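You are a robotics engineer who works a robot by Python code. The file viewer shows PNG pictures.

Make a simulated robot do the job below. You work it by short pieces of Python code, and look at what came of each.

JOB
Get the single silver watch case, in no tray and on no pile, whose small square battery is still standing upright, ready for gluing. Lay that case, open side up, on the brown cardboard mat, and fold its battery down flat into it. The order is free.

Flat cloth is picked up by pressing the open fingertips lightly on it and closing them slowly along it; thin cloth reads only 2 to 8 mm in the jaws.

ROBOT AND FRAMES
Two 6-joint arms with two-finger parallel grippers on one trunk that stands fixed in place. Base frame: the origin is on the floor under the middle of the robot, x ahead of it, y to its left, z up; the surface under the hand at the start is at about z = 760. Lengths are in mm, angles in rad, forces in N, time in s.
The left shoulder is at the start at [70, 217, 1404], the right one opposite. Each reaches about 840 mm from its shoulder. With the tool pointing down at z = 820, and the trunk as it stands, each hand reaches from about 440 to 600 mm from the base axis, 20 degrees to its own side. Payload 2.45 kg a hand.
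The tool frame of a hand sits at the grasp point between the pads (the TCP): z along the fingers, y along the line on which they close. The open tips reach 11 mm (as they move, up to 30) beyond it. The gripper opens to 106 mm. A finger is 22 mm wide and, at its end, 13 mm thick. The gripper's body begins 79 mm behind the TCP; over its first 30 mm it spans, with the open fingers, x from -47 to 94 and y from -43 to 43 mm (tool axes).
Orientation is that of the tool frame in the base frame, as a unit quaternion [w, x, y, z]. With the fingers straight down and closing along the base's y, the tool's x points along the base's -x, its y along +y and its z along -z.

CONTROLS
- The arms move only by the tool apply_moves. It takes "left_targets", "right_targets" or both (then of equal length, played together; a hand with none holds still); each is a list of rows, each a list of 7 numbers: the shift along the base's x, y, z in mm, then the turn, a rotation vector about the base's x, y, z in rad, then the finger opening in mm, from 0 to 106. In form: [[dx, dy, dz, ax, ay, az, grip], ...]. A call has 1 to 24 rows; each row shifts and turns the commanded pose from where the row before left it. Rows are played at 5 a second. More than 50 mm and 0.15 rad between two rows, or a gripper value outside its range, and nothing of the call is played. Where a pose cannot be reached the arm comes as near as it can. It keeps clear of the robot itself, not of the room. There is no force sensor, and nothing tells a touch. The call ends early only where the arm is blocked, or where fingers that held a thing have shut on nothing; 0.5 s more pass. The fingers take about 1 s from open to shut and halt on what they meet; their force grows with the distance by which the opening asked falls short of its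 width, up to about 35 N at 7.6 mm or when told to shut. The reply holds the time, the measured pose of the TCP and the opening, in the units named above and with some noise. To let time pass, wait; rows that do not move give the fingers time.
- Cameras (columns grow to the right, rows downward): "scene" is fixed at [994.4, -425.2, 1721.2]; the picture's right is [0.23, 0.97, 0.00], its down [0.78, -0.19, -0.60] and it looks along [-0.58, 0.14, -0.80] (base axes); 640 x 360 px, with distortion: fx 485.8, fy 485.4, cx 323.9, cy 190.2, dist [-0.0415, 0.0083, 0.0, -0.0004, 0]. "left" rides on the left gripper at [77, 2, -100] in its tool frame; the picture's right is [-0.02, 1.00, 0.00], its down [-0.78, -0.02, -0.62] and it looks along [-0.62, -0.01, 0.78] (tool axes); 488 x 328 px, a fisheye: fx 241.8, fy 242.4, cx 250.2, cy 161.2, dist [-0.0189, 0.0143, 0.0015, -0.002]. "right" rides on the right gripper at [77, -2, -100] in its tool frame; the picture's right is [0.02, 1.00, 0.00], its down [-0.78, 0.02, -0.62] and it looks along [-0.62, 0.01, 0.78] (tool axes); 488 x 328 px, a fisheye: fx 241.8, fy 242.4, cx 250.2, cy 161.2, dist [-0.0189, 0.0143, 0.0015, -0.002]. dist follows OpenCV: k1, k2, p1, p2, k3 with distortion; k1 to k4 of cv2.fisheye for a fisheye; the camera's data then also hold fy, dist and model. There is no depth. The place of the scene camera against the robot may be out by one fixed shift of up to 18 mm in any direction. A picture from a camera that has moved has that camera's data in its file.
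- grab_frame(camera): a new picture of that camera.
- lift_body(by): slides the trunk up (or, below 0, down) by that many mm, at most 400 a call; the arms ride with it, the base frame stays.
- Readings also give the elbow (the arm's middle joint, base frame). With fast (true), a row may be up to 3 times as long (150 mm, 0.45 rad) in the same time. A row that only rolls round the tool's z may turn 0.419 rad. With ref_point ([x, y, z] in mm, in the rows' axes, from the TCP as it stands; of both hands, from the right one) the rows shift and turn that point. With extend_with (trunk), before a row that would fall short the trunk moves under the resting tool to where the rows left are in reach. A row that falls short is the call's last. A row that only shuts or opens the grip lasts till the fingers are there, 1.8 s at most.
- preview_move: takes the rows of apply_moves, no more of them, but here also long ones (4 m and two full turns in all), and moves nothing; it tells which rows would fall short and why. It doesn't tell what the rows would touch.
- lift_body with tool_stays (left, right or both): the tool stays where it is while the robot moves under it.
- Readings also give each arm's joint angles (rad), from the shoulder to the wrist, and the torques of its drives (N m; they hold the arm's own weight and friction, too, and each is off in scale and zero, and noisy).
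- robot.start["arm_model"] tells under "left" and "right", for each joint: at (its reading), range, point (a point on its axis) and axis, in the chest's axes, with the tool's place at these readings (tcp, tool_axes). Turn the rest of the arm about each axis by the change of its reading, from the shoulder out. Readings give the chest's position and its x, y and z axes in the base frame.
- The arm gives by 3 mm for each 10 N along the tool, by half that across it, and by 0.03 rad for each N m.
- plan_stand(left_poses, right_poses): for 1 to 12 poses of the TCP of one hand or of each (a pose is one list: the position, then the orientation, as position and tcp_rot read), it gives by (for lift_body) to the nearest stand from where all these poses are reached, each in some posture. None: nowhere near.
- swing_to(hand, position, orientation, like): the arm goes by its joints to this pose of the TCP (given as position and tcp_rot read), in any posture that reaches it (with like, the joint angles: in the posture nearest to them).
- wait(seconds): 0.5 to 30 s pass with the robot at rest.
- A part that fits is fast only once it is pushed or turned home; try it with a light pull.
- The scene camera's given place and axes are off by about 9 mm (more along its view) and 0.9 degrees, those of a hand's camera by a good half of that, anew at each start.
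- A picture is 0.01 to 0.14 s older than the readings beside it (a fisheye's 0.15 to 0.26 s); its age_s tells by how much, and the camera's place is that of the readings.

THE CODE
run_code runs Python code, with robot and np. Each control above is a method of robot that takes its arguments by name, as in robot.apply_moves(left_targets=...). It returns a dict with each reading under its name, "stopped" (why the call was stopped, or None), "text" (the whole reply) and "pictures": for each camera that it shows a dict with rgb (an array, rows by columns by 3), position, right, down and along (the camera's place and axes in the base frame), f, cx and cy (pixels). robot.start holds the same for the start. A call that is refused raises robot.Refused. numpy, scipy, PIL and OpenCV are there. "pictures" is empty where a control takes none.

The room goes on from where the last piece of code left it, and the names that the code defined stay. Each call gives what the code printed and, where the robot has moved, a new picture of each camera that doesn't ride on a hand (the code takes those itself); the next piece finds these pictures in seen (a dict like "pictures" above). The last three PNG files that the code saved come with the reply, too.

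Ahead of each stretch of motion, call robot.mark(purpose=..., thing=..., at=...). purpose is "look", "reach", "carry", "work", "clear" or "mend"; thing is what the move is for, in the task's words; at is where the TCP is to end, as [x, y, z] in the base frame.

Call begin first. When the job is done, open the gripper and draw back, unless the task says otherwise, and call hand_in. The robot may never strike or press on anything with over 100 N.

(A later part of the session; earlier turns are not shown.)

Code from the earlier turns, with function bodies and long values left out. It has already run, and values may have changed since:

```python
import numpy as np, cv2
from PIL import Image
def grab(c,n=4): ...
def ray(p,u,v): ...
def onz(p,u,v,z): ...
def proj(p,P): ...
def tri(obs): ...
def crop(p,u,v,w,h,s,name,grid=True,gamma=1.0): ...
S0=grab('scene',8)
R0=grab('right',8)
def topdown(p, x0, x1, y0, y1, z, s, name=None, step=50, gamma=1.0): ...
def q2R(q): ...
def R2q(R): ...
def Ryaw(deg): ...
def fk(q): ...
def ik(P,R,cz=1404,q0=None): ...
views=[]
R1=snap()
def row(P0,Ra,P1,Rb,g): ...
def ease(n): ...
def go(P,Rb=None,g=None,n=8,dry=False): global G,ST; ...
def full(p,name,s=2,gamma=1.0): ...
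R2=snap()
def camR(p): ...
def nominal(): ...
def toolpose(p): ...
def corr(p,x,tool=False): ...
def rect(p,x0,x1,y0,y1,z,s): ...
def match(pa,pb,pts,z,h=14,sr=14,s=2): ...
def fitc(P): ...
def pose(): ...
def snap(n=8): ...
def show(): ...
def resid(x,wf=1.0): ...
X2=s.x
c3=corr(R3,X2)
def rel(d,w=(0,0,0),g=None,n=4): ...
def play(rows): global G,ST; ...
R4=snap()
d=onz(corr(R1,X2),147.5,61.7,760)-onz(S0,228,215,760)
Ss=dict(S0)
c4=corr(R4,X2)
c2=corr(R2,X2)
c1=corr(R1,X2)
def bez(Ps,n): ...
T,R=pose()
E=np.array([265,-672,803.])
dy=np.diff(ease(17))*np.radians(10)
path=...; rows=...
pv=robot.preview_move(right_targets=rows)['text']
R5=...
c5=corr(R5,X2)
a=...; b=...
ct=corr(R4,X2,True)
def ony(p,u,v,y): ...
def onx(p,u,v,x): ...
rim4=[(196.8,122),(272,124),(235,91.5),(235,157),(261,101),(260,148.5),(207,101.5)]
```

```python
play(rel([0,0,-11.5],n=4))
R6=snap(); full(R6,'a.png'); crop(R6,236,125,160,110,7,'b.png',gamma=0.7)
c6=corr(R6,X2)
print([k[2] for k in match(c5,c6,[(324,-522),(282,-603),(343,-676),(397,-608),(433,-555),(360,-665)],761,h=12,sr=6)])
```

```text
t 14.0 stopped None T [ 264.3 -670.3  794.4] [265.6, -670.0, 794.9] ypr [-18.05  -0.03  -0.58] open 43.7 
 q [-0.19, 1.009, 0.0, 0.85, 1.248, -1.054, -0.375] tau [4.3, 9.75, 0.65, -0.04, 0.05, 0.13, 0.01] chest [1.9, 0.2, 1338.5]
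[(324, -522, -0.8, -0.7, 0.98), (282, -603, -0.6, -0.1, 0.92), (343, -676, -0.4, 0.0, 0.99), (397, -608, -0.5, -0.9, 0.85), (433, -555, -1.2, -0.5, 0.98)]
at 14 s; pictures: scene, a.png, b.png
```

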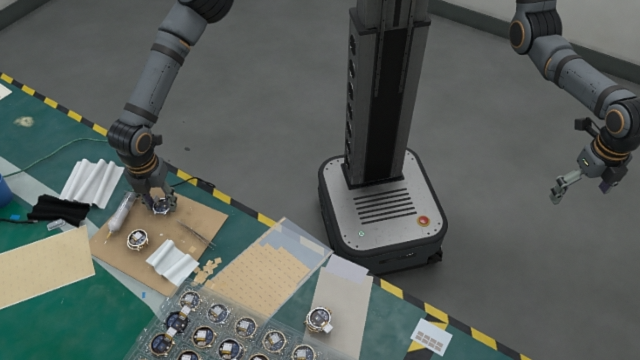

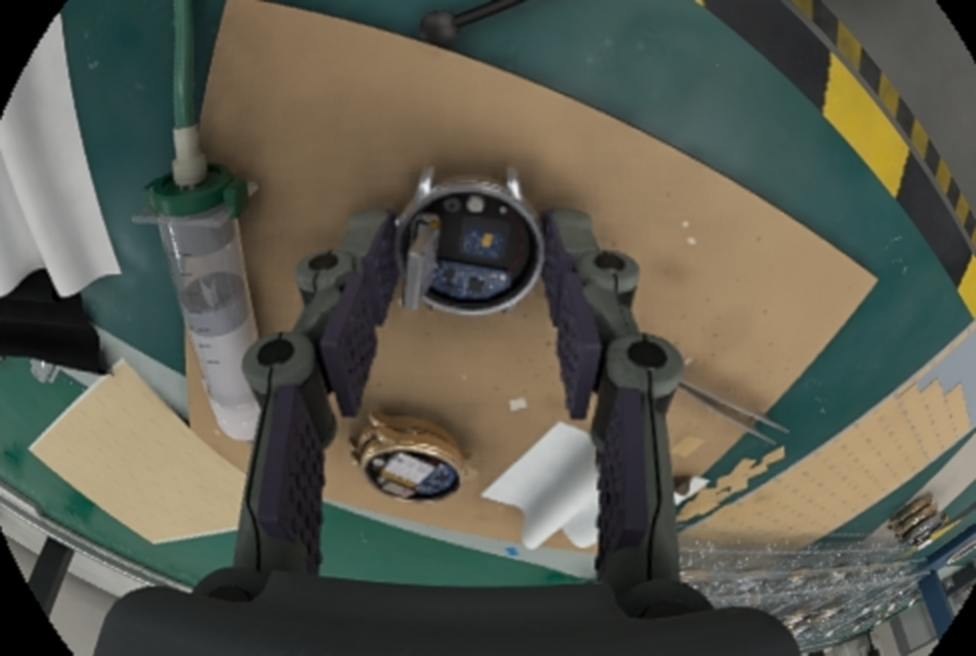

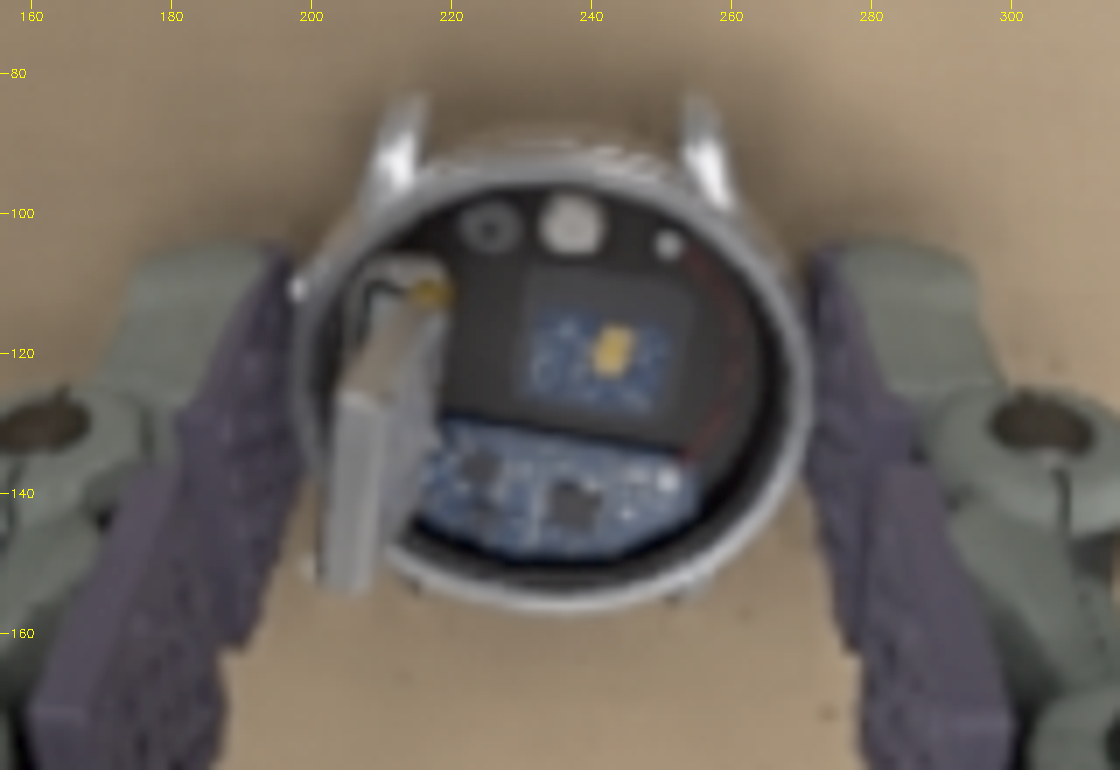

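```python
robot.mark(purpose='clear',thing='silver watch case on the mat',at=[265,-671,793])
play([[0,0,0,0,0,0,54]])
R7=snap(); full(R7,'a.png'); crop(R7,236,125,160,110,7,'b.png',gamma=0.7)
c7=corr(R7,X2)
print([k[2] for k in match(c5,c7,[(324,-522),(282,-603),(343,-676),(397,-608),(433,-555),(360,-665)],761,h=12,sr=6)])
```

```text
t 14.9 stopped None T [ 265.1 -670.9  791.6] [265.8, -670.6, 792.2] ypr [-18.     0.05  -0.03] open 53.4 
 q [-0.176, 1.004, 0.0, 0.834, 1.251, -1.061, -0.393] tau [4.23, 11.75, 0.79, 0.5, -0.05, 0.01, 0.07] chest [2.6, -1.5, 1338.9]
[(324, -522, 0.1, 0.5, 0.98), (282, -603, 0.3, 0.9, 0.82), (343, -676, 0.1, 0.9, 0.99), (433, -555, -0.6, 0.5, 0.98)]
at 15 s; pictures: scene, a.png, b.png
```

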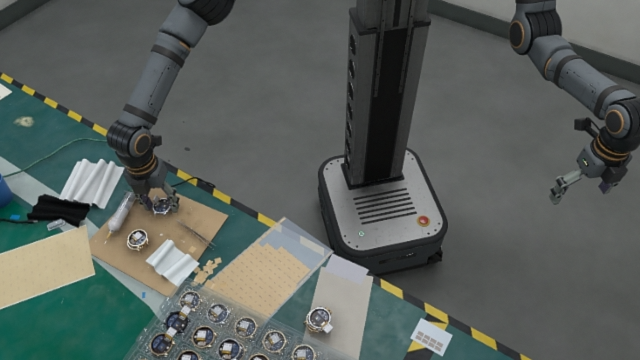

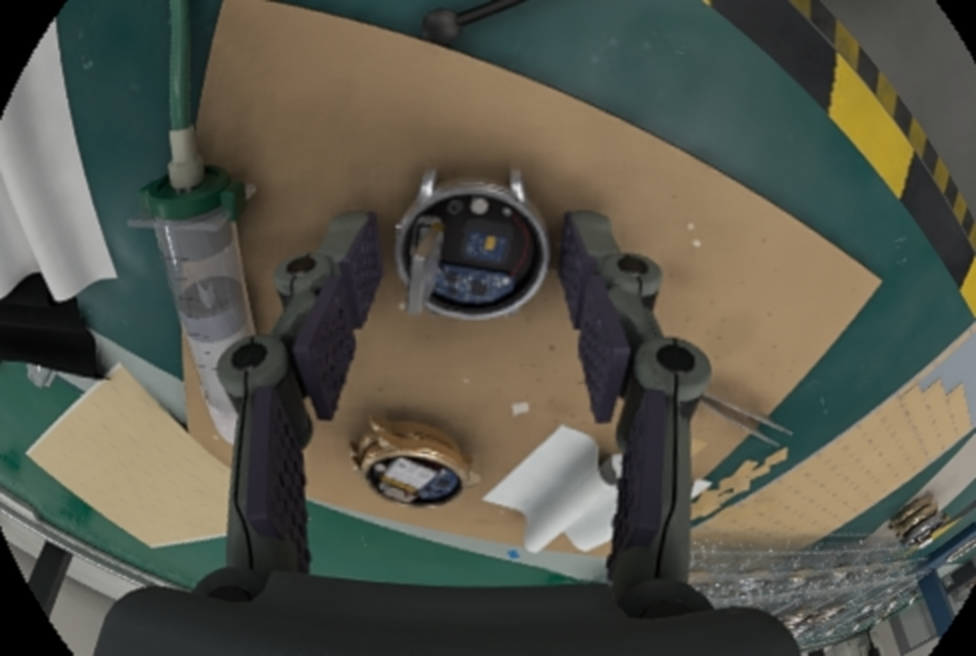

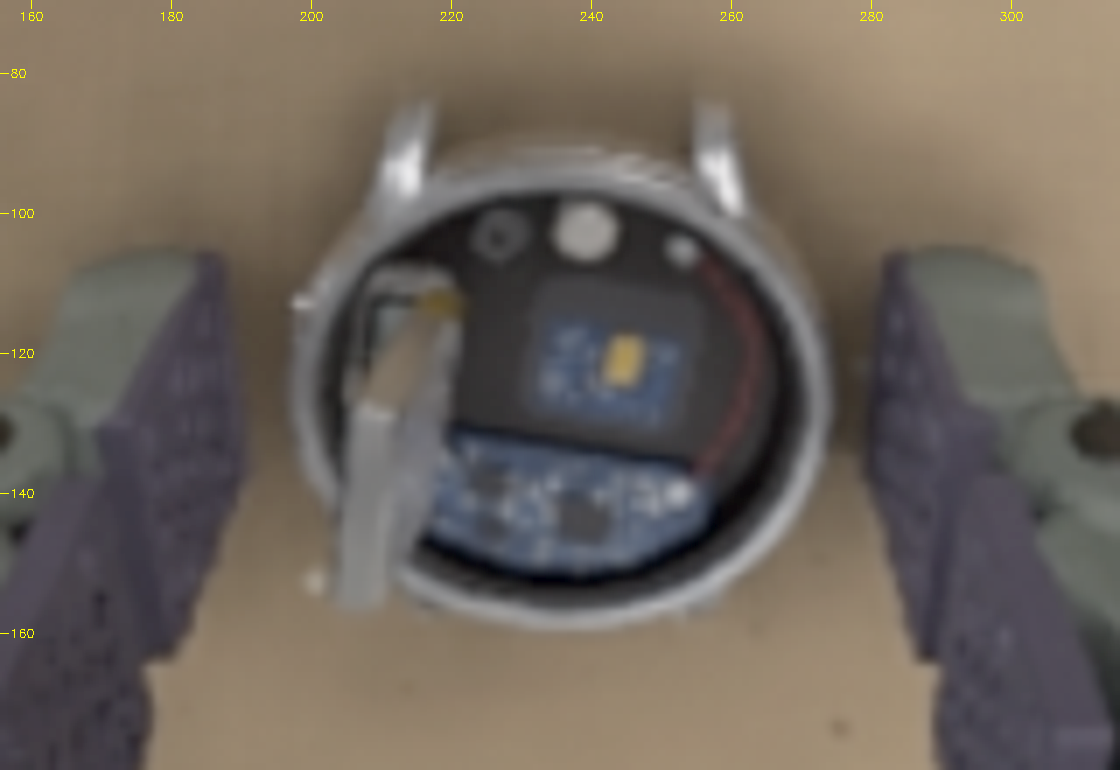

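```python
rim7=[(197,124),(274.5,126),(236,92.8),(236,159.7),(263,102.5),(262,151),(207.5,103)]
for z in [771,773,775]: print(z,fitc([onz(c7,*k,z) for k in rim7]))
CC=np.r_[fitc([onz(c7,*k,773) for k in rim7])[0][:2],0]
bt=[onz(c7,*k,795.5) for k in [(205.8,128),(211.8,128.5),(203.7,156.3),(210,156.7)]]
dd=(bt[2]+bt[3]-bt[0]-bt[1]);print(np.round(bt,1),np.degrees(np.arctan2(dd[1],dd[0])))
YAW=-26.5
ex=Ryaw(YAW).apply([1,0,0]);ey=Ryaw(YAW).apply([0,1,0])
loc=lambda P:np.round([(P-CC)@ex,(P-CC)@ey,P[2]],1)
print([loc(b) for b in bt]); print(onx(ct,187.8,105.5,11),onx(ct,282,105.5,11))
TIP=28.0
def tcp_for(y,z,x=2.5): return CC+ex*x+ey*(y+26.8)+[0,0,z+TIP]
T,R=pose();E=tcp_for(-18,789.5)
path=bez([T,T+[0,0,22],E],6)
rows=[list(map(float,np.r_[d,0,0,w,54])) for d,w in zip(np.diff(path,axis=0),np.diff(ease(6))*np.radians(YAW+18))]
print(np.round(path,1))
robot.mark(purpose='reach',thing='upright battery of the silver watch case',at=[float(k) for k in E])
play(rows); CMD=E.copy()
R8=snap(); full(R8,'a.png'); crop(R8,220,115,160,110,7,'b.png',gamma=0.7)
c8=corr(R8,X2)
def edge():
    T,R=pose();return loc(T+R.apply([0,-26.8,TIP]))
print(edge())
```

```text
771 (array([ 265.9, -670.2,   21.8]), array([-0. , -0. , -0. ,  0.1,  0.1, -0.1, -0. ]))
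773 (array([ 264.8, -669.8,   21.5]), array([-0. , -0. , -0. ,  0.1,  0.1, -0.1, -0. ]))
775 (array([ 263.7, -669.3,   21.1]), array([-0. , -0. , -0. ,  0.1,  0.1, -0.1, -0. ]))
[[ 247.6 -677.2  795.5]
 [ 248.7 -674.7  795.5]
 [ 261.9 -684.4  795.5]
 [ 263.  -681.5  795.5]] -26.089468240049783
[array([ 12.1, -14.3, 795.5]), array([ 12.2, -11.6, 795.5]), array([ -3.9, -14.4, 795.5]), array([ -3.7, -11.3, 795.5])]
[ 11.         -26.4796204   27.87026031] [11.         26.97001837 27.50336913]
[[ 265.1 -670.9  791.6]
 [ 265.1 -670.8  796.5]
 [ 265.2 -670.   802.9]
 [ 265.5 -668.4  809.1]
 [ 265.8 -665.8  813.7]
 [ 266.2 -663.   816.3]
 [ 266.5 -660.8  817.5]]
t 16.4 stopped None T [ 264.2 -660.   817.8] [264.1, -660.1, 818.3] ypr [-26.3   -0.18  -0.24] open 53.4 
 q [-0.389, 1.133, 0.0, 1.04, 1.395, -1.009, -0.11] tau [4.67, 11.48, 0.76, -0.31, 0.08, -0.12, 0.06] chest [2.6, -1.7, 1339.0]
[  4.7 -18.4 790. ]
at 16 s; pictures: scene, a.png, b.png
```

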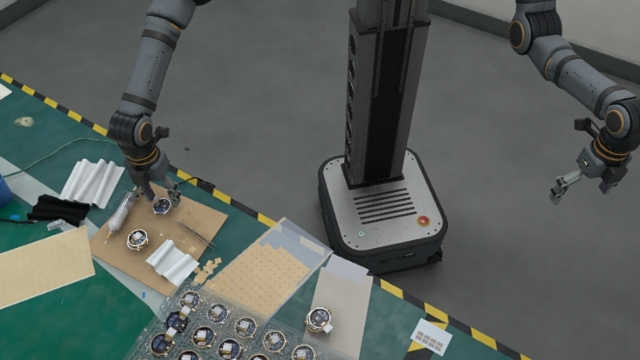

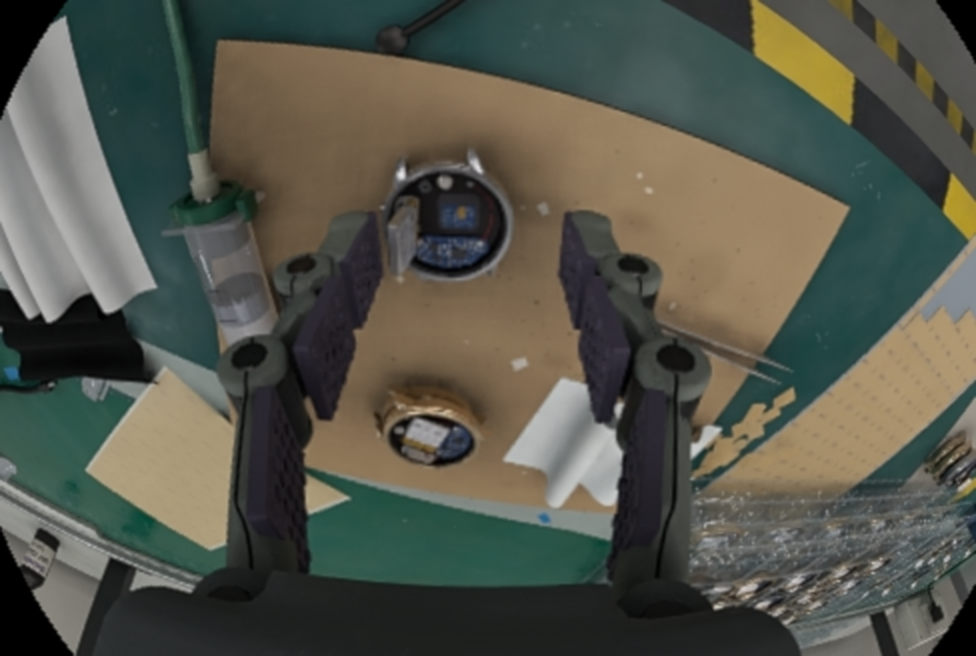

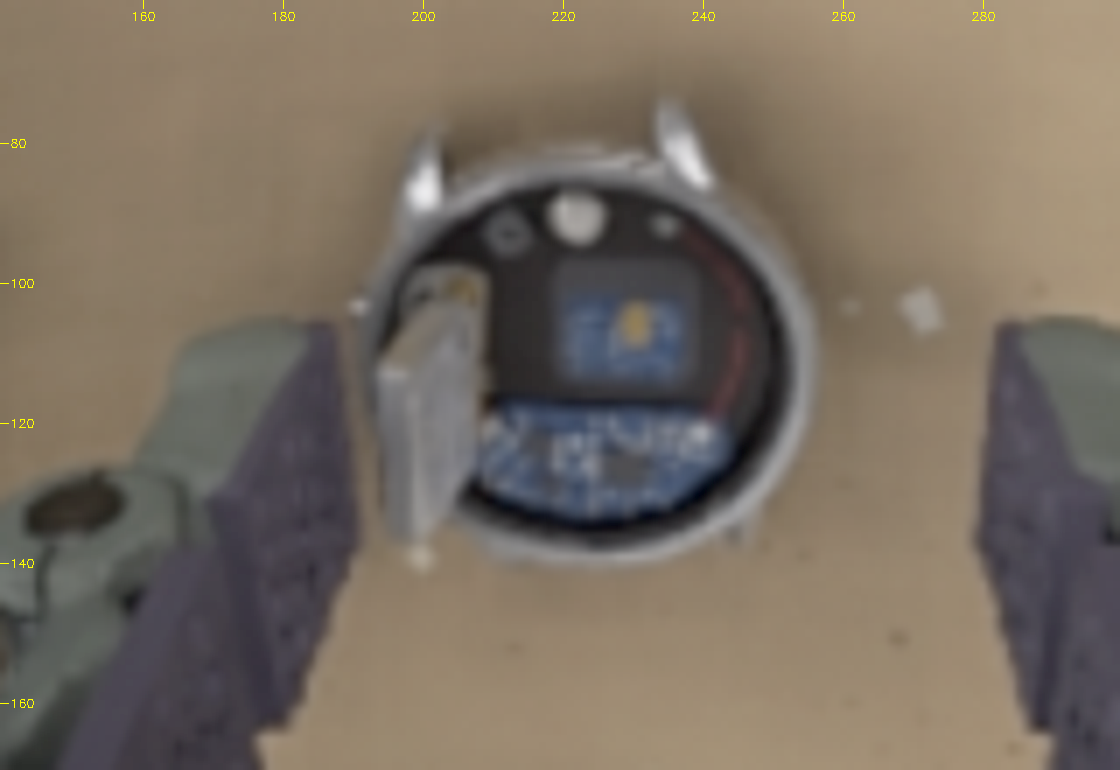

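```python
for nm,a,b in [('near top',(208.8,128.3),(196,112.5)),('far top',(206.8,156.5),(198,136.7)),('gold',(218.5,112.5),(205,100.5)),('chip',(244.5,121),(230.5,106)),('disc',(239,102.7),(222,90.5))]:
    P,r=tri([(c7,*a),(c8,*b)]);print(nm,loc(P),np.round(r[0],2))
rim8=[(192,108),(256.7,110),(223,81.5),(225,140.3),(246,90),(248,131),(200,90.5)]
print(fitc([onz(c8,*k,773) for k in rim8]))
def along(pts):
    global CMD
    rows=[]
    for y,z in pts:
        E=tcp_for(y,z); rows.append(list(map(float,np.r_[E-CMD,0,0,0,54]))); CMD=E
    return rows
robot.mark(purpose='work',thing='battery, folded down flat into the case',at=[float(k) for k in tcp_for(5.5,772)])
play(along([(-16,789.3),(-13.5,789.1),(-11,788.9),(-8.5,788.5),(-6,787.8),(-3.7,786.8)]))
R9=snap(); full(R9,'a.png'); crop(R9,210,115,160,110,7,'b.png',gamma=0.7)
c9=corr(R9,X2);print(edge())
```

```text
near top [ 14.6 -12.3 798.3] 0.77
far top [ 6.000e-01 -1.220e+01  8.003e+02] 0.54
gold [ 14.3  -9.6 782.1] 0.73
chip [  3.8   4.8 768.4] 0.7
disc [ 1.660e+01 -1.000e-01  7.726e+02] 0.8
(array([ 263.4, -668.1,   21.4]), array([-0.3, -0. ,  0.2,  0.3, -0.1, -0.2,  0.1]))
t 18.0 stopped None T [ 273.4 -648.   814.9] [273.0, -646.2, 815.2] ypr [-26.18  -0.17  -0.19] open 53.4 
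 q [-0.387, 1.122, 0.0, 1.084, 1.356, -1.014, -0.059] tau [4.55, 10.7, 0.85, -0.75, -0.01, -0.16, 0.0] chest [2.7, -1.7, 1339.0]
[  1.8  -3.6 787. ]
at 18 s; pictures: scene, a.png, b.png
```

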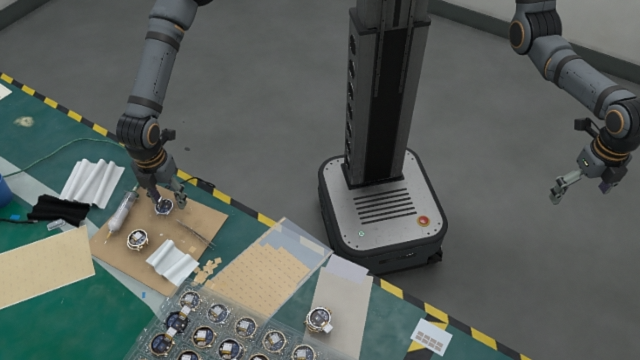

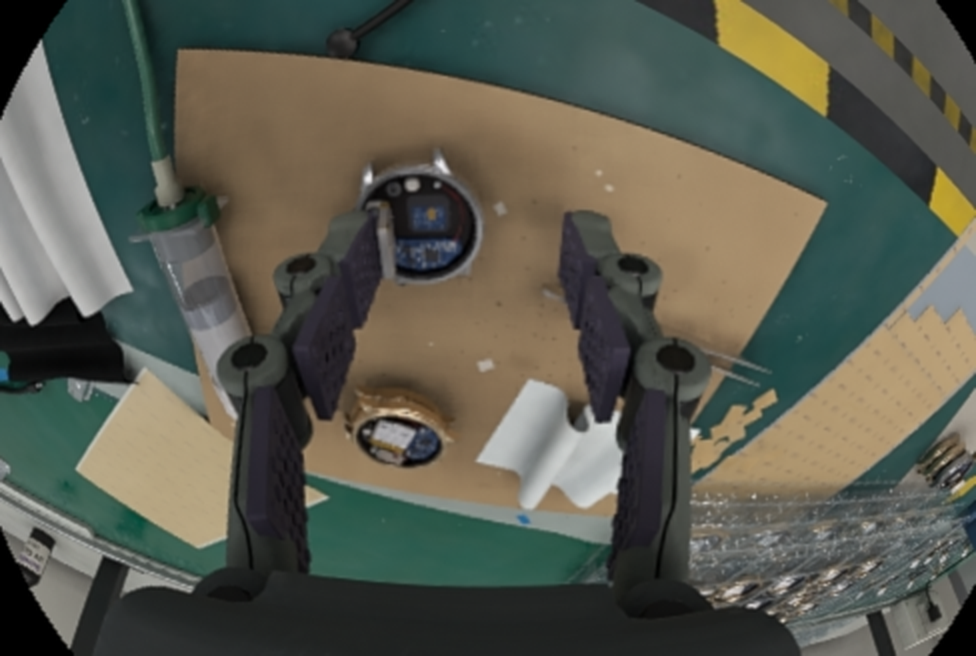

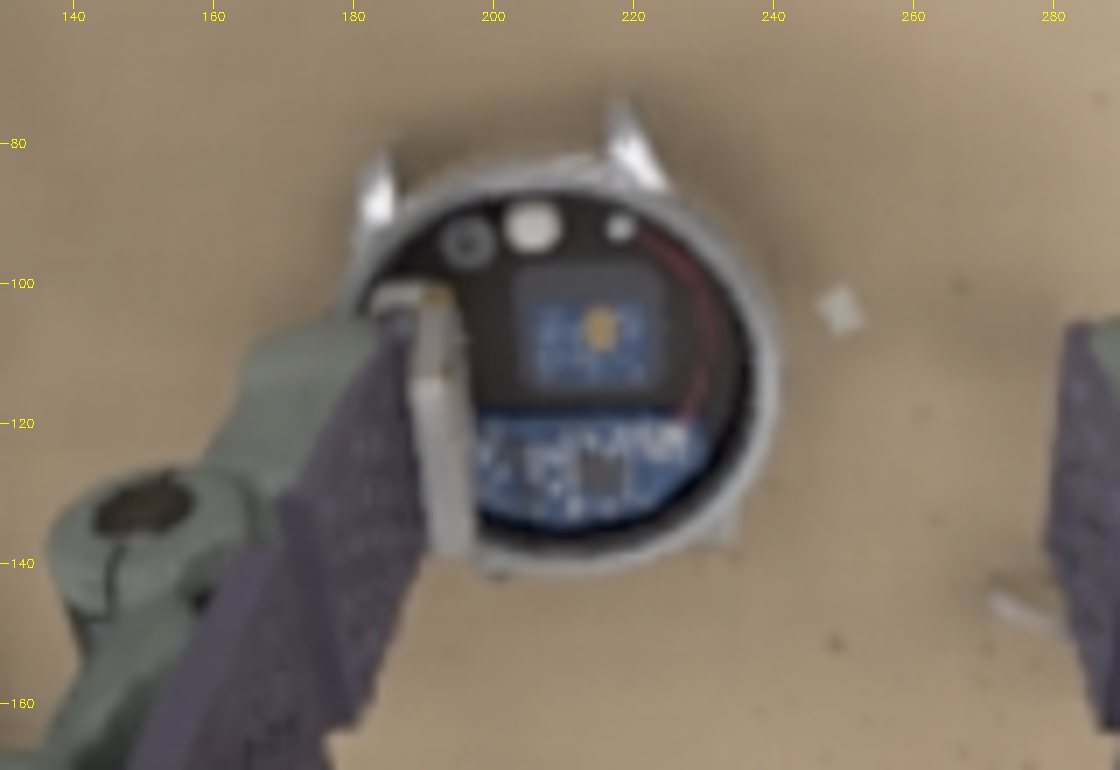

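```python
np.set_printoptions(suppress=True)
MP=[(324,-522),(282,-603),(343,-676),(279,-641),(320,-692),(173,-712),(205,-660)]
def reg(p,ref=None):
    # correct camera position against mat features of view 8
    c=corr(p,X2);o=match(c8,c,MP,762,h=10,sr=6)
    d=np.median([k[2][2:4] for k in o],0); c['position']=c['position']-np.r_[d,0]; print('reg',d,len(o)); return c
c9=reg(R9)
rim9=[(240.8,112),(207,83.5),(210,142),(229,91),(233,133),(185,92)]
def centre(c,rim,z=773):
    f=fitc([onz(c,*k,z) for k in rim])[0]; return loc(np.r_[f[:2],z]),f[2]
print(centre(c8,rim8),centre(c9,rim9))
for z in [793,795.5,798]:
    print(z,[loc(onz(c8,*k,z)) for k in [(196,112.5),(198,136.7)]],[loc(onz(c9,*k,z)) for k in [(191,114.5),(194,139)]])
print([loc(onz(c8,*k,772)) for k in [(205,100.5),(230.5,106),(222,90.5)]],[loc(onz(c9,*k,772)) for k in [(191.7,102),(215.3,106.5),(205.5,92)]])
def ltop(p,z,s=9,w=34,y0=0,gamma=.7):
    xs=np.arange(w,-w,-1/s);ys=np.arange(y0-w,y0+w,1/s)
    Xg,Yg=np.meshgrid(xs,ys,indexing='ij')
    P=CC+Xg.reshape(-1,1)*ex+Yg.reshape(-1,1)*ey+[0,0,z]
    uv=proj(p,P).reshape(Xg.shape+(2,)).astype(np.float32)
    a=cv2.remap(p['rgb'],uv[...,0],uv[...,1],cv2.INTER_CUBIC);a=(255*(a/255.)**gamma).astype(np.uint8)
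    for x in range(-30,31,10):
        cv2.putText(a,str(x),(2,int((w-x)*s)+4),0,.4,(255,255,0))
        for y in range(-60,81,10): cv2.circle(a,(int((y-y0+w)*s),int((w-x)*s)),1,(255,0,0),-1)
    for y in range(-60,81,10): cv2.putText(a,str(y),(int((y-y0+w)*s)-8,12),0,.4,(255,255,0))
    return a
Image.fromarray(np.hstack([ltop(c8,773),ltop(c9,773)])).save('a.png')
crop(R7,207,233,70,56,13,'b.png',gamma=.8)
S1=grab('scene',8);crop(S1,163,200,60,50,16,'c.png',gamma=.8)
```

```text
reg [ 1.4 -1.2] 5
(array([  2. ,   0.9, 773. ]), np.float64(21.4)) (array([  1.1,   6.2, 773. ]), np.float64(21.3))
793 [array([ 12.6, -13.1, 793. ]), array([ -3.7, -13.5, 793. ])] [array([ 11.8,  -0.1, 793. ]), array([ -4.5,  -0.1, 793. ])]
795.5 [array([ 13.9, -12.5, 795.5]), array([ -2. , -12.9, 795.5])] [array([ 13.1,   0.5, 795.5]), array([ -2.8,   0.5, 795.5])]
798 [array([ 15.2, -11.9, 798. ]), array([ -0.4, -12.3, 798. ])] [array([ 14.4,   1.1, 798. ]), array([ -1.2,   1.1, 798. ])]
[array([ 10.4, -11.1, 772. ]), array([  6.3,   5.3, 772. ]), array([ 17.2,   0.1, 772. ])] [array([  9.8,  -4. , 772. ]), array([  6.3,  11. , 772. ]), array([ 16.4,   5.4, 772. ])]
at 18 s; pictures: a.png, b.png, c.png
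```

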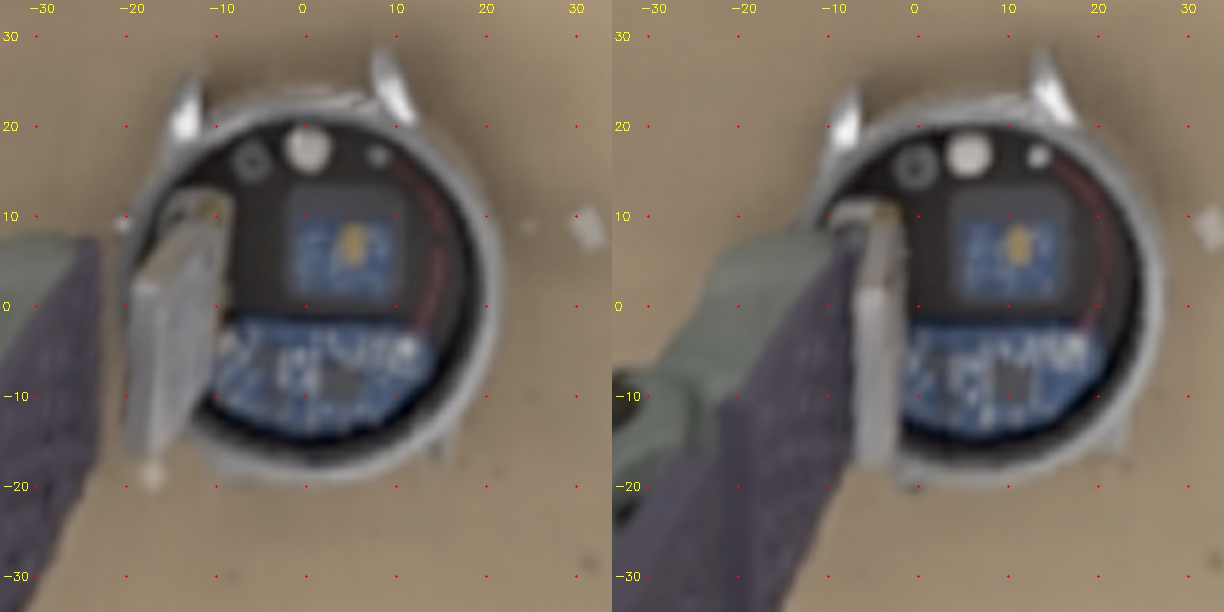

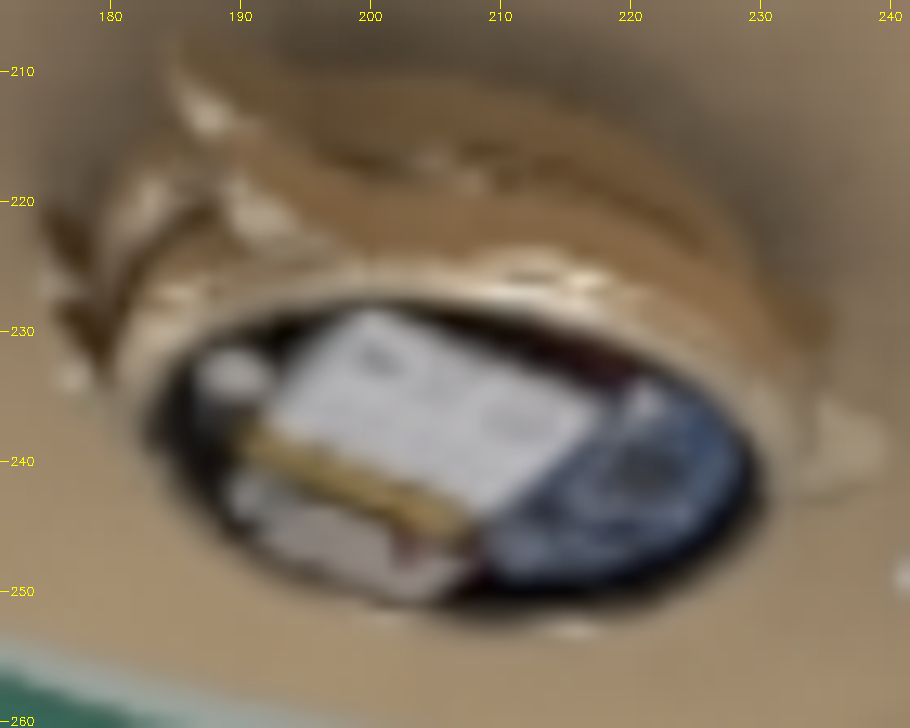

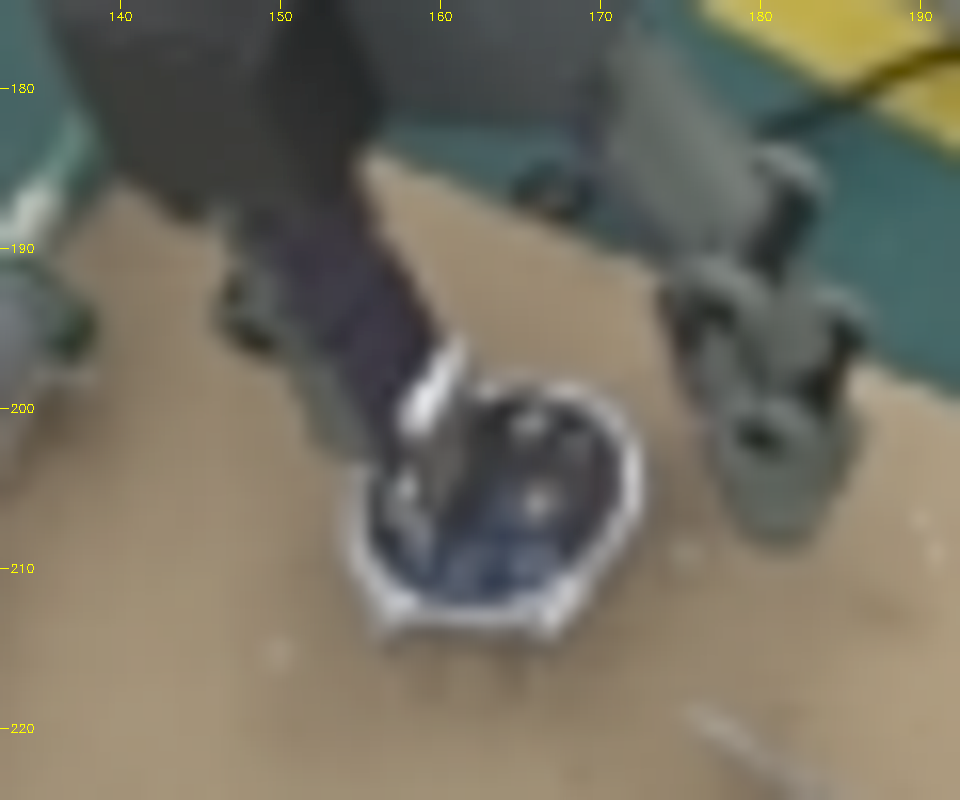

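```python
def W(x,y,z): return CC+ex*x+ey*y+[0,0,z]
def regscene(S,P,uv):
    S=dict(S); S['position']=S['position']+(P-onz(S,*uv,P[2])); return S
Sr=regscene(S1,W(1.1,6.2,773),(163.6,205.3))
for a,b in [((191,114.5),(161,196)),((194,139),(158.2,201.2)),((190.5,137),(156.8,204.3)),((215.3,106.5),(166.2,205.8)),((205.5,92),(165.6,200.9))]:
    P,r=tri([(c9,*a),(Sr,*b)]);print(loc(P),np.round(r,1))
a=crop(S1,163,200,40,36,24,None,gamma=.8)
T,R=pose();T=T-[1.4,-1.2,0]
def draw(a,p,Ps,u,v,w,h,s,col,close=True):
    uv=(proj(p,Ps)-[int(u-w/2),int(v-h/2)]+.5)*s; cv2.polylines(a,[np.round(uv).astype(np.int32)],close,col,1)
th=np.linspace(0,2*np.pi,40)
draw(a,Sr,[W(1.1+21.4*np.cos(t),6.2+21.4*np.sin(t),773) for t in th],163,200,40,36,24,(0,255,0))
for sg in [-1,1]: draw(a,Sr,T+R.apply([[11,sg*26.8,28],[-11,sg*26.8,28],[-11,sg*39.8,28],[11,sg*39.8,28]]),163,200,40,36,24,(255,0,0))
Image.fromarray(a).save('a.png')
crop(R8,178,118,44,40,22,'b.png',gamma=.7)
print([np.round(onx(ct,*k,11),1) for k in [(187.8,105.5),(183,105.3),(178,104.6),(172,105.7),(166,108.3),(164,114)]])
```

```text
[ 12.4   0.3 793.9] [0.2 0.2]
[ -3.5   0.4 794.4] [0.2 0.2]
[ -7.5  -3.8 786. ] [0.2 0.2]
[  4.2  10.3 767.9] [0.2 0.2]
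[ 15.7   4.7 770.7] [0.4 0.4]
[array([ 11. , -26.5,  27.9]), array([ 11. , -29.4,  28.4]), array([ 11. , -32.8,  29.6]), array([ 11. , -36.2,  28.5]), array([ 11. , -39. ,  25.3]), array([ 11. , -38.1,  18.3])]
at 18 s; pictures: a.png, b.png
```

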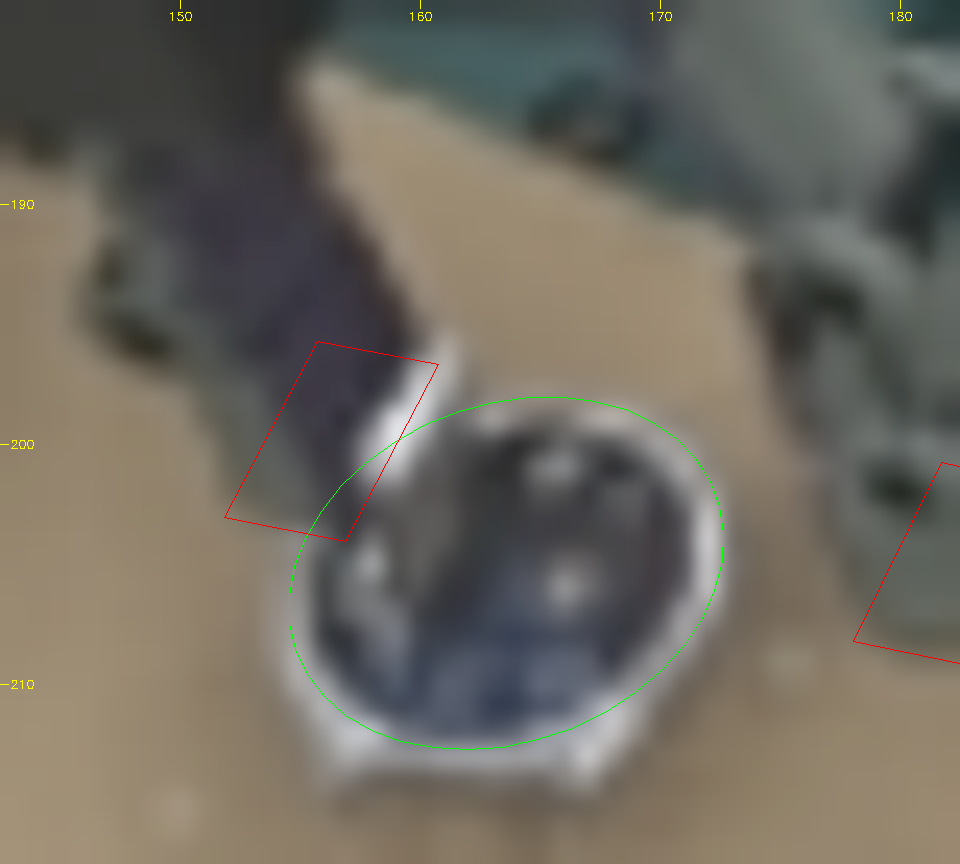

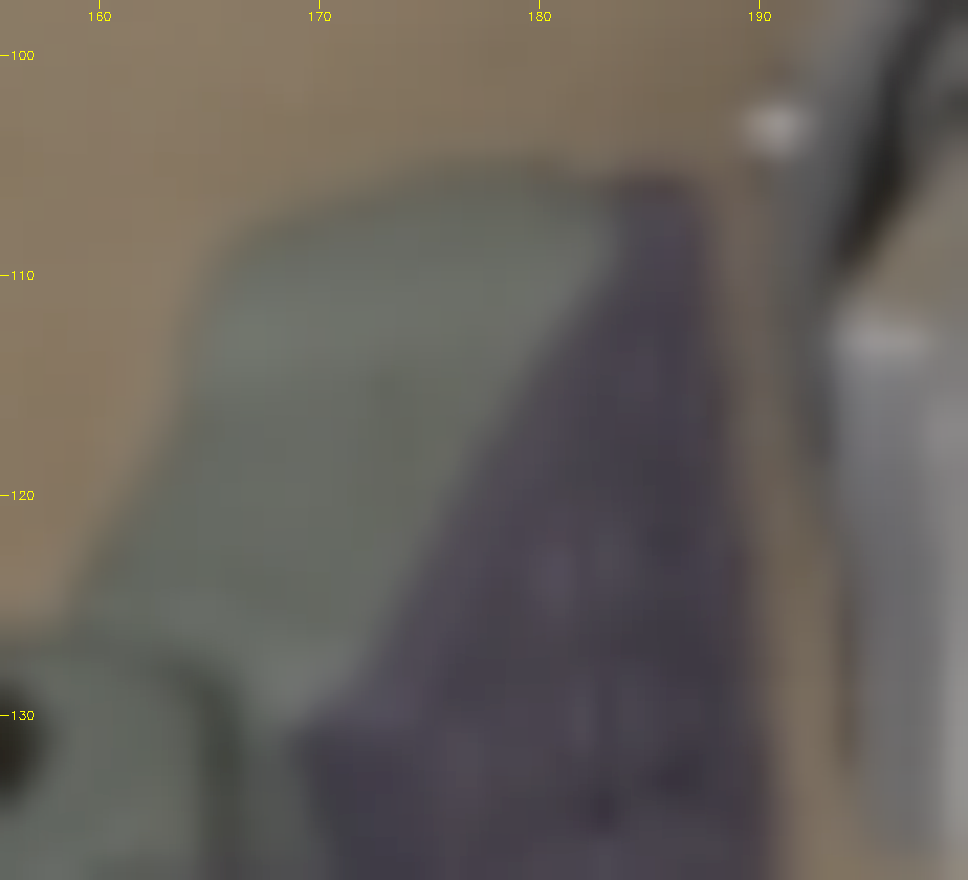

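```python
play(along([(-3.9,789.5),(-3.7,793.5),(-2.5,796.8),(0.5,797.8)]))
R10=snap(); crop(R10,210,115,120,90,9,'b.png',gamma=0.7)
c10=reg(R10);print(edge())
Image.fromarray(np.hstack([ltop(c10,773),ltop(c10,794.2)])).save('a.png')
S2=grab('scene',8);crop(S2,163,200,50,44,18,'c.png',gamma=.8)
```

```text
t 19.2 stopped None T [ 273.  -644.9  826.1] [273.2, -643.9, 825.1] ypr [-26.19  -0.17  -0.21] open 53.4 
 q [-0.456, 1.178, 0.0, 1.138, 1.412, -0.99, -0.021] tau [3.56, 11.03, 0.8, -0.54, 0.13, 0.01, 0.03] chest [2.8, -1.7, 1339.0]
reg [ 0.5 -0.2] 5
[  3.5  -0.9 798.2]
at 19 s; pictures: scene, b.png, a.png, c.png
```

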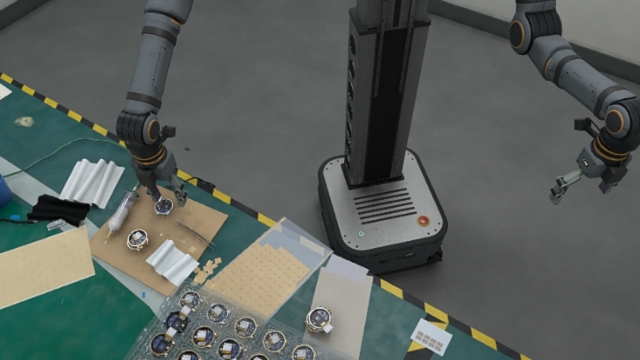

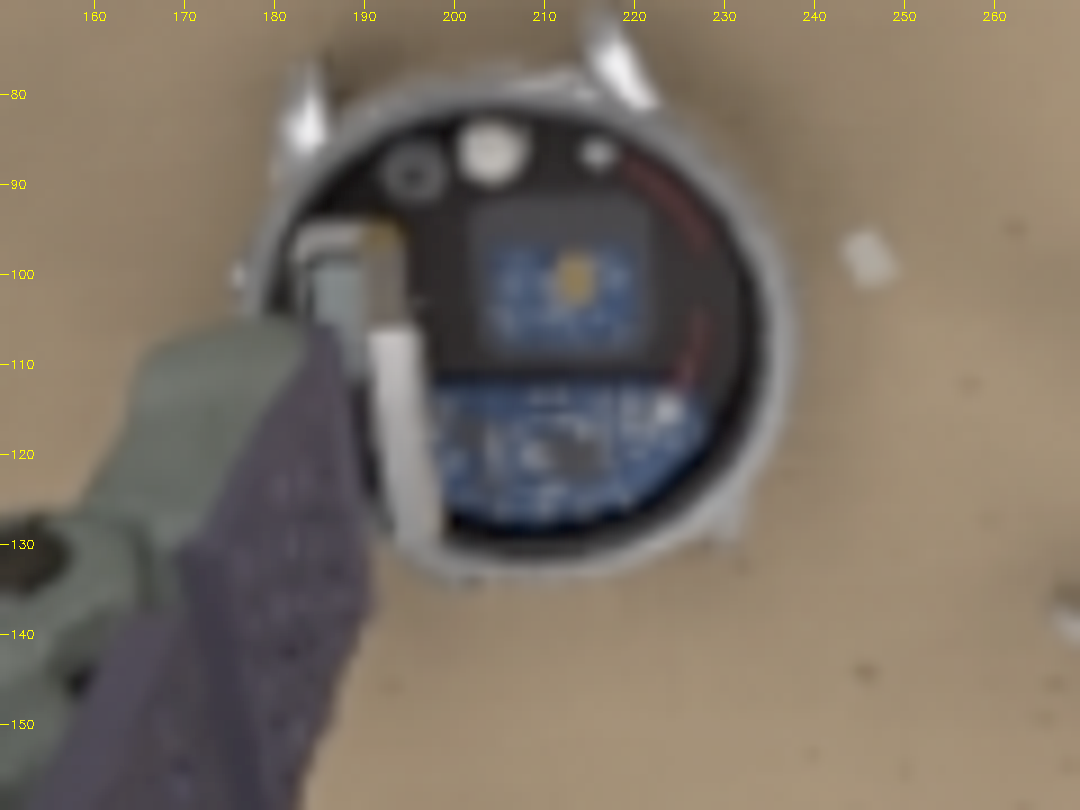

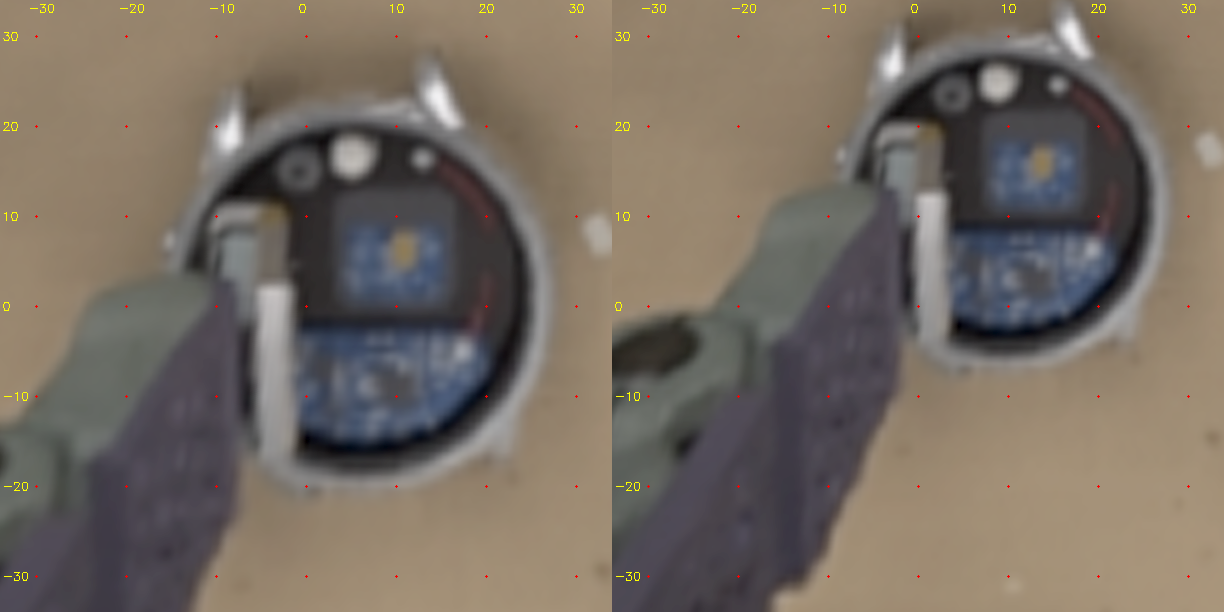

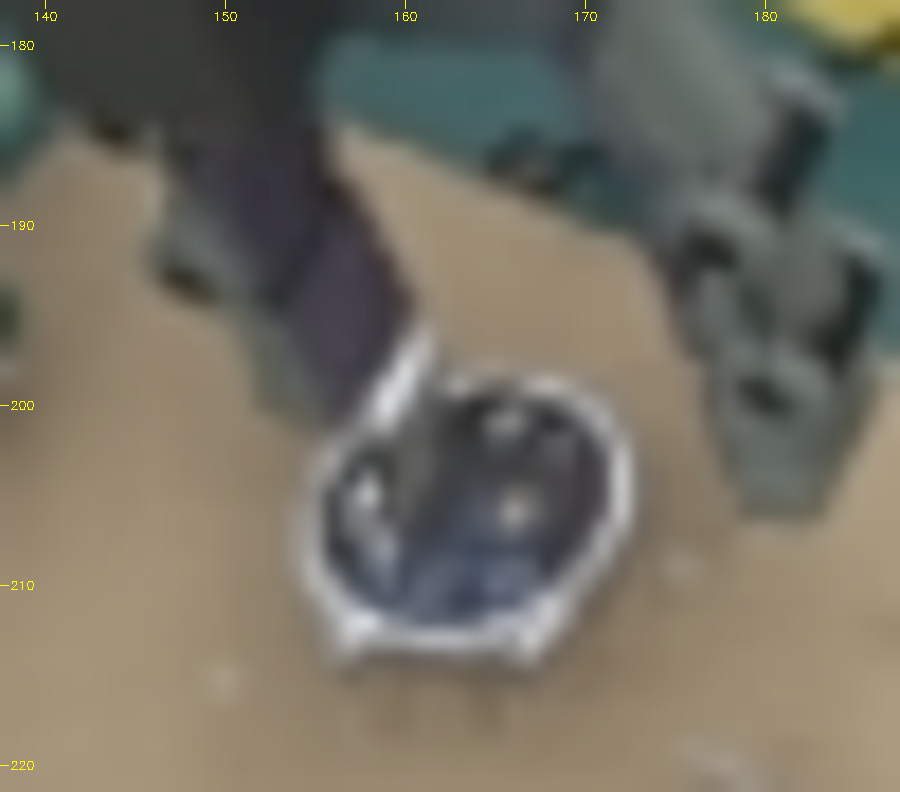

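```python
play(along([(3.3,797.3),(4.8,795.3),(6.2,793.3),(9,791.9),(11.8,789.9),(14,787.4),(15.5,784.5)]))
R11=snap(); crop(R11,195,115,120,90,9,'b.png',gamma=0.7)
c11=reg(R11);print(edge())
Image.fromarray(np.hstack([ltop(c11,773,y0=10),ltop(c11,785,y0=10)])).save('a.png')
S3=grab('scene',8);crop(S3,167,200,50,44,18,'c.png',gamma=.8)
```

```text
t 21.0 stopped None T [ 278.4 -631.4  812.9] [280.3, -630.5, 813.1] ypr [-26.25  -0.17  -0.16] open 53.4 
 q [-0.407, 1.119, 0.0, 1.147, 1.326, -1.011, 0.007] tau [4.87, 10.29, 0.73, -0.56, -0.05, -0.08, 0.04] chest [2.7, -1.7, 1339.0]
reg [-0.4 -2.2] 5
[  4.8  13.6 785. ]
at 21 s; pictures: scene, b.png, a.png, c.png
```

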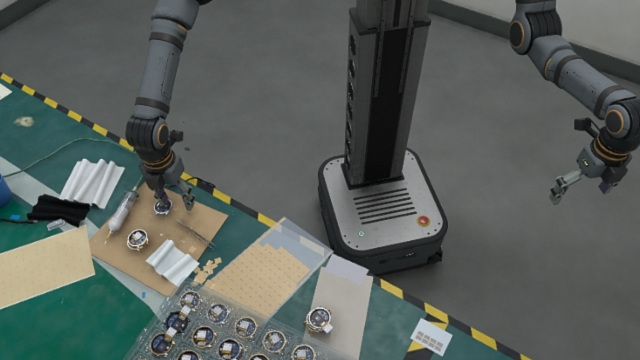

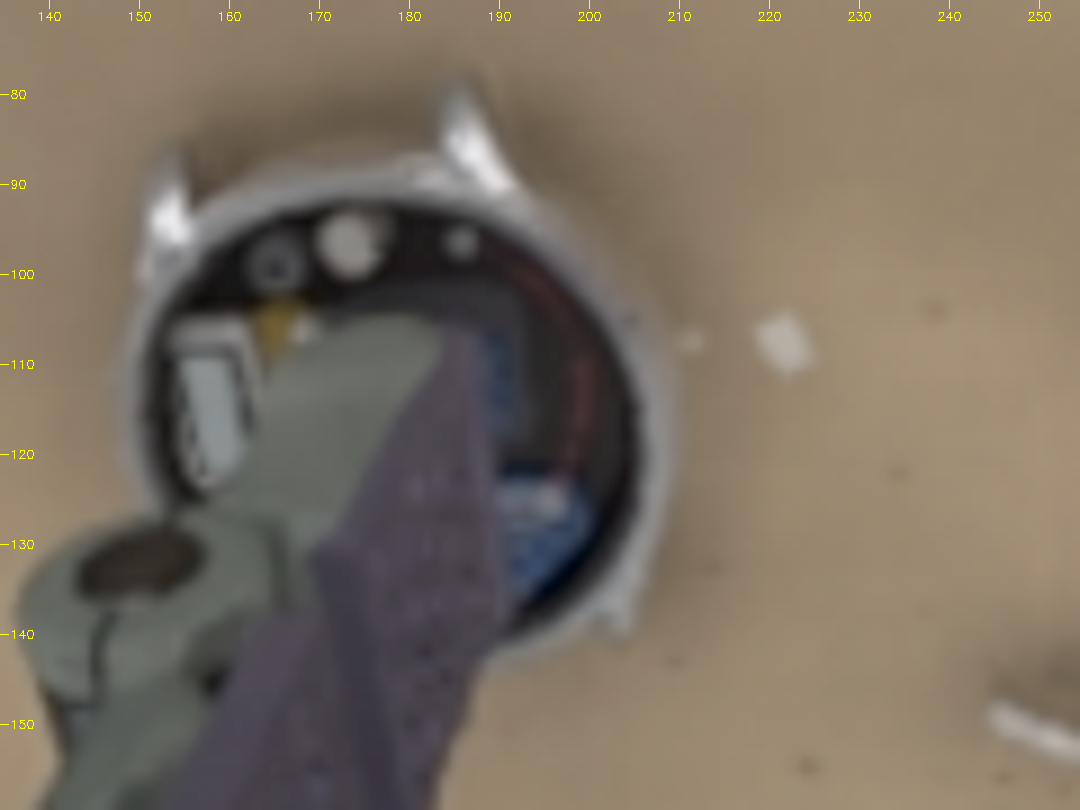

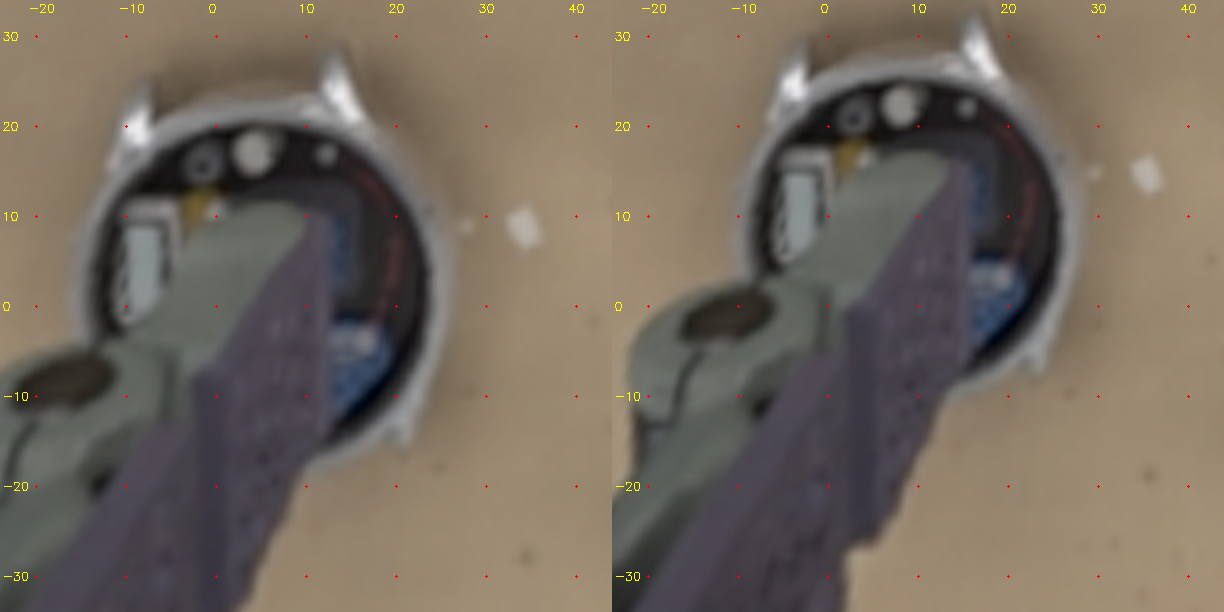

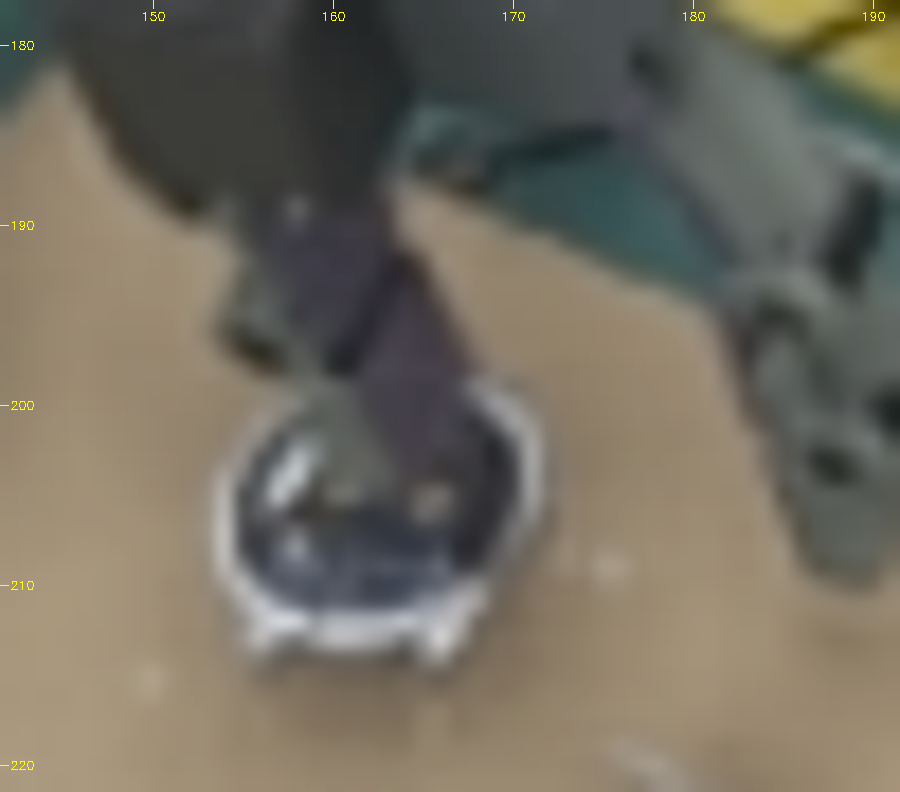

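```python
def along(pts,x=2.5):
    global CMD
    rows=[]
    for y,z in pts:
        E=tcp_for(y,z,x); rows.append(list(map(float,np.r_[E-CMD,0,0,0,54]))); CMD=E
    return rows
robot.mark(purpose='work',thing='battery, pressed flat into the case',at=[float(k) for k in tcp_for(11.5,771)])
play(along([(12.5,784.2),(10.8,782),(10.8,779),(11.2,776),(11.5,773.3),(11.5,771.2),(11.5,770)],x=1.5))
R12=snap(); crop(R12,195,120,120,90,9,'b.png',gamma=0.7)
c12=reg(R12);print(edge())
Image.fromarray(ltop(c12,773,y0=10,s=12)).save('a.png')
S4=grab('scene',8);crop(S4,167,203,50,44,18,'c.png',gamma=.8)
```

```text
t 22.6 stopped None T [ 279.7 -635.   801.7] [280.2, -633.4, 799.7] ypr [-26.11  -0.21  -0.34] open 53.4 
 q [-0.332, 1.056, 0.0, 1.077, 1.262, -1.03, -0.042] tau [3.2, 8.5, 0.59, -0.27, 0.17, -0.27, 0.08] chest [3.2, -2.6, 1338.0]
reg [ 1.9 -2.4] 4
[  1.9  10.8 773.8]
at 23 s; pictures: scene, b.png, a.png, c.png
```

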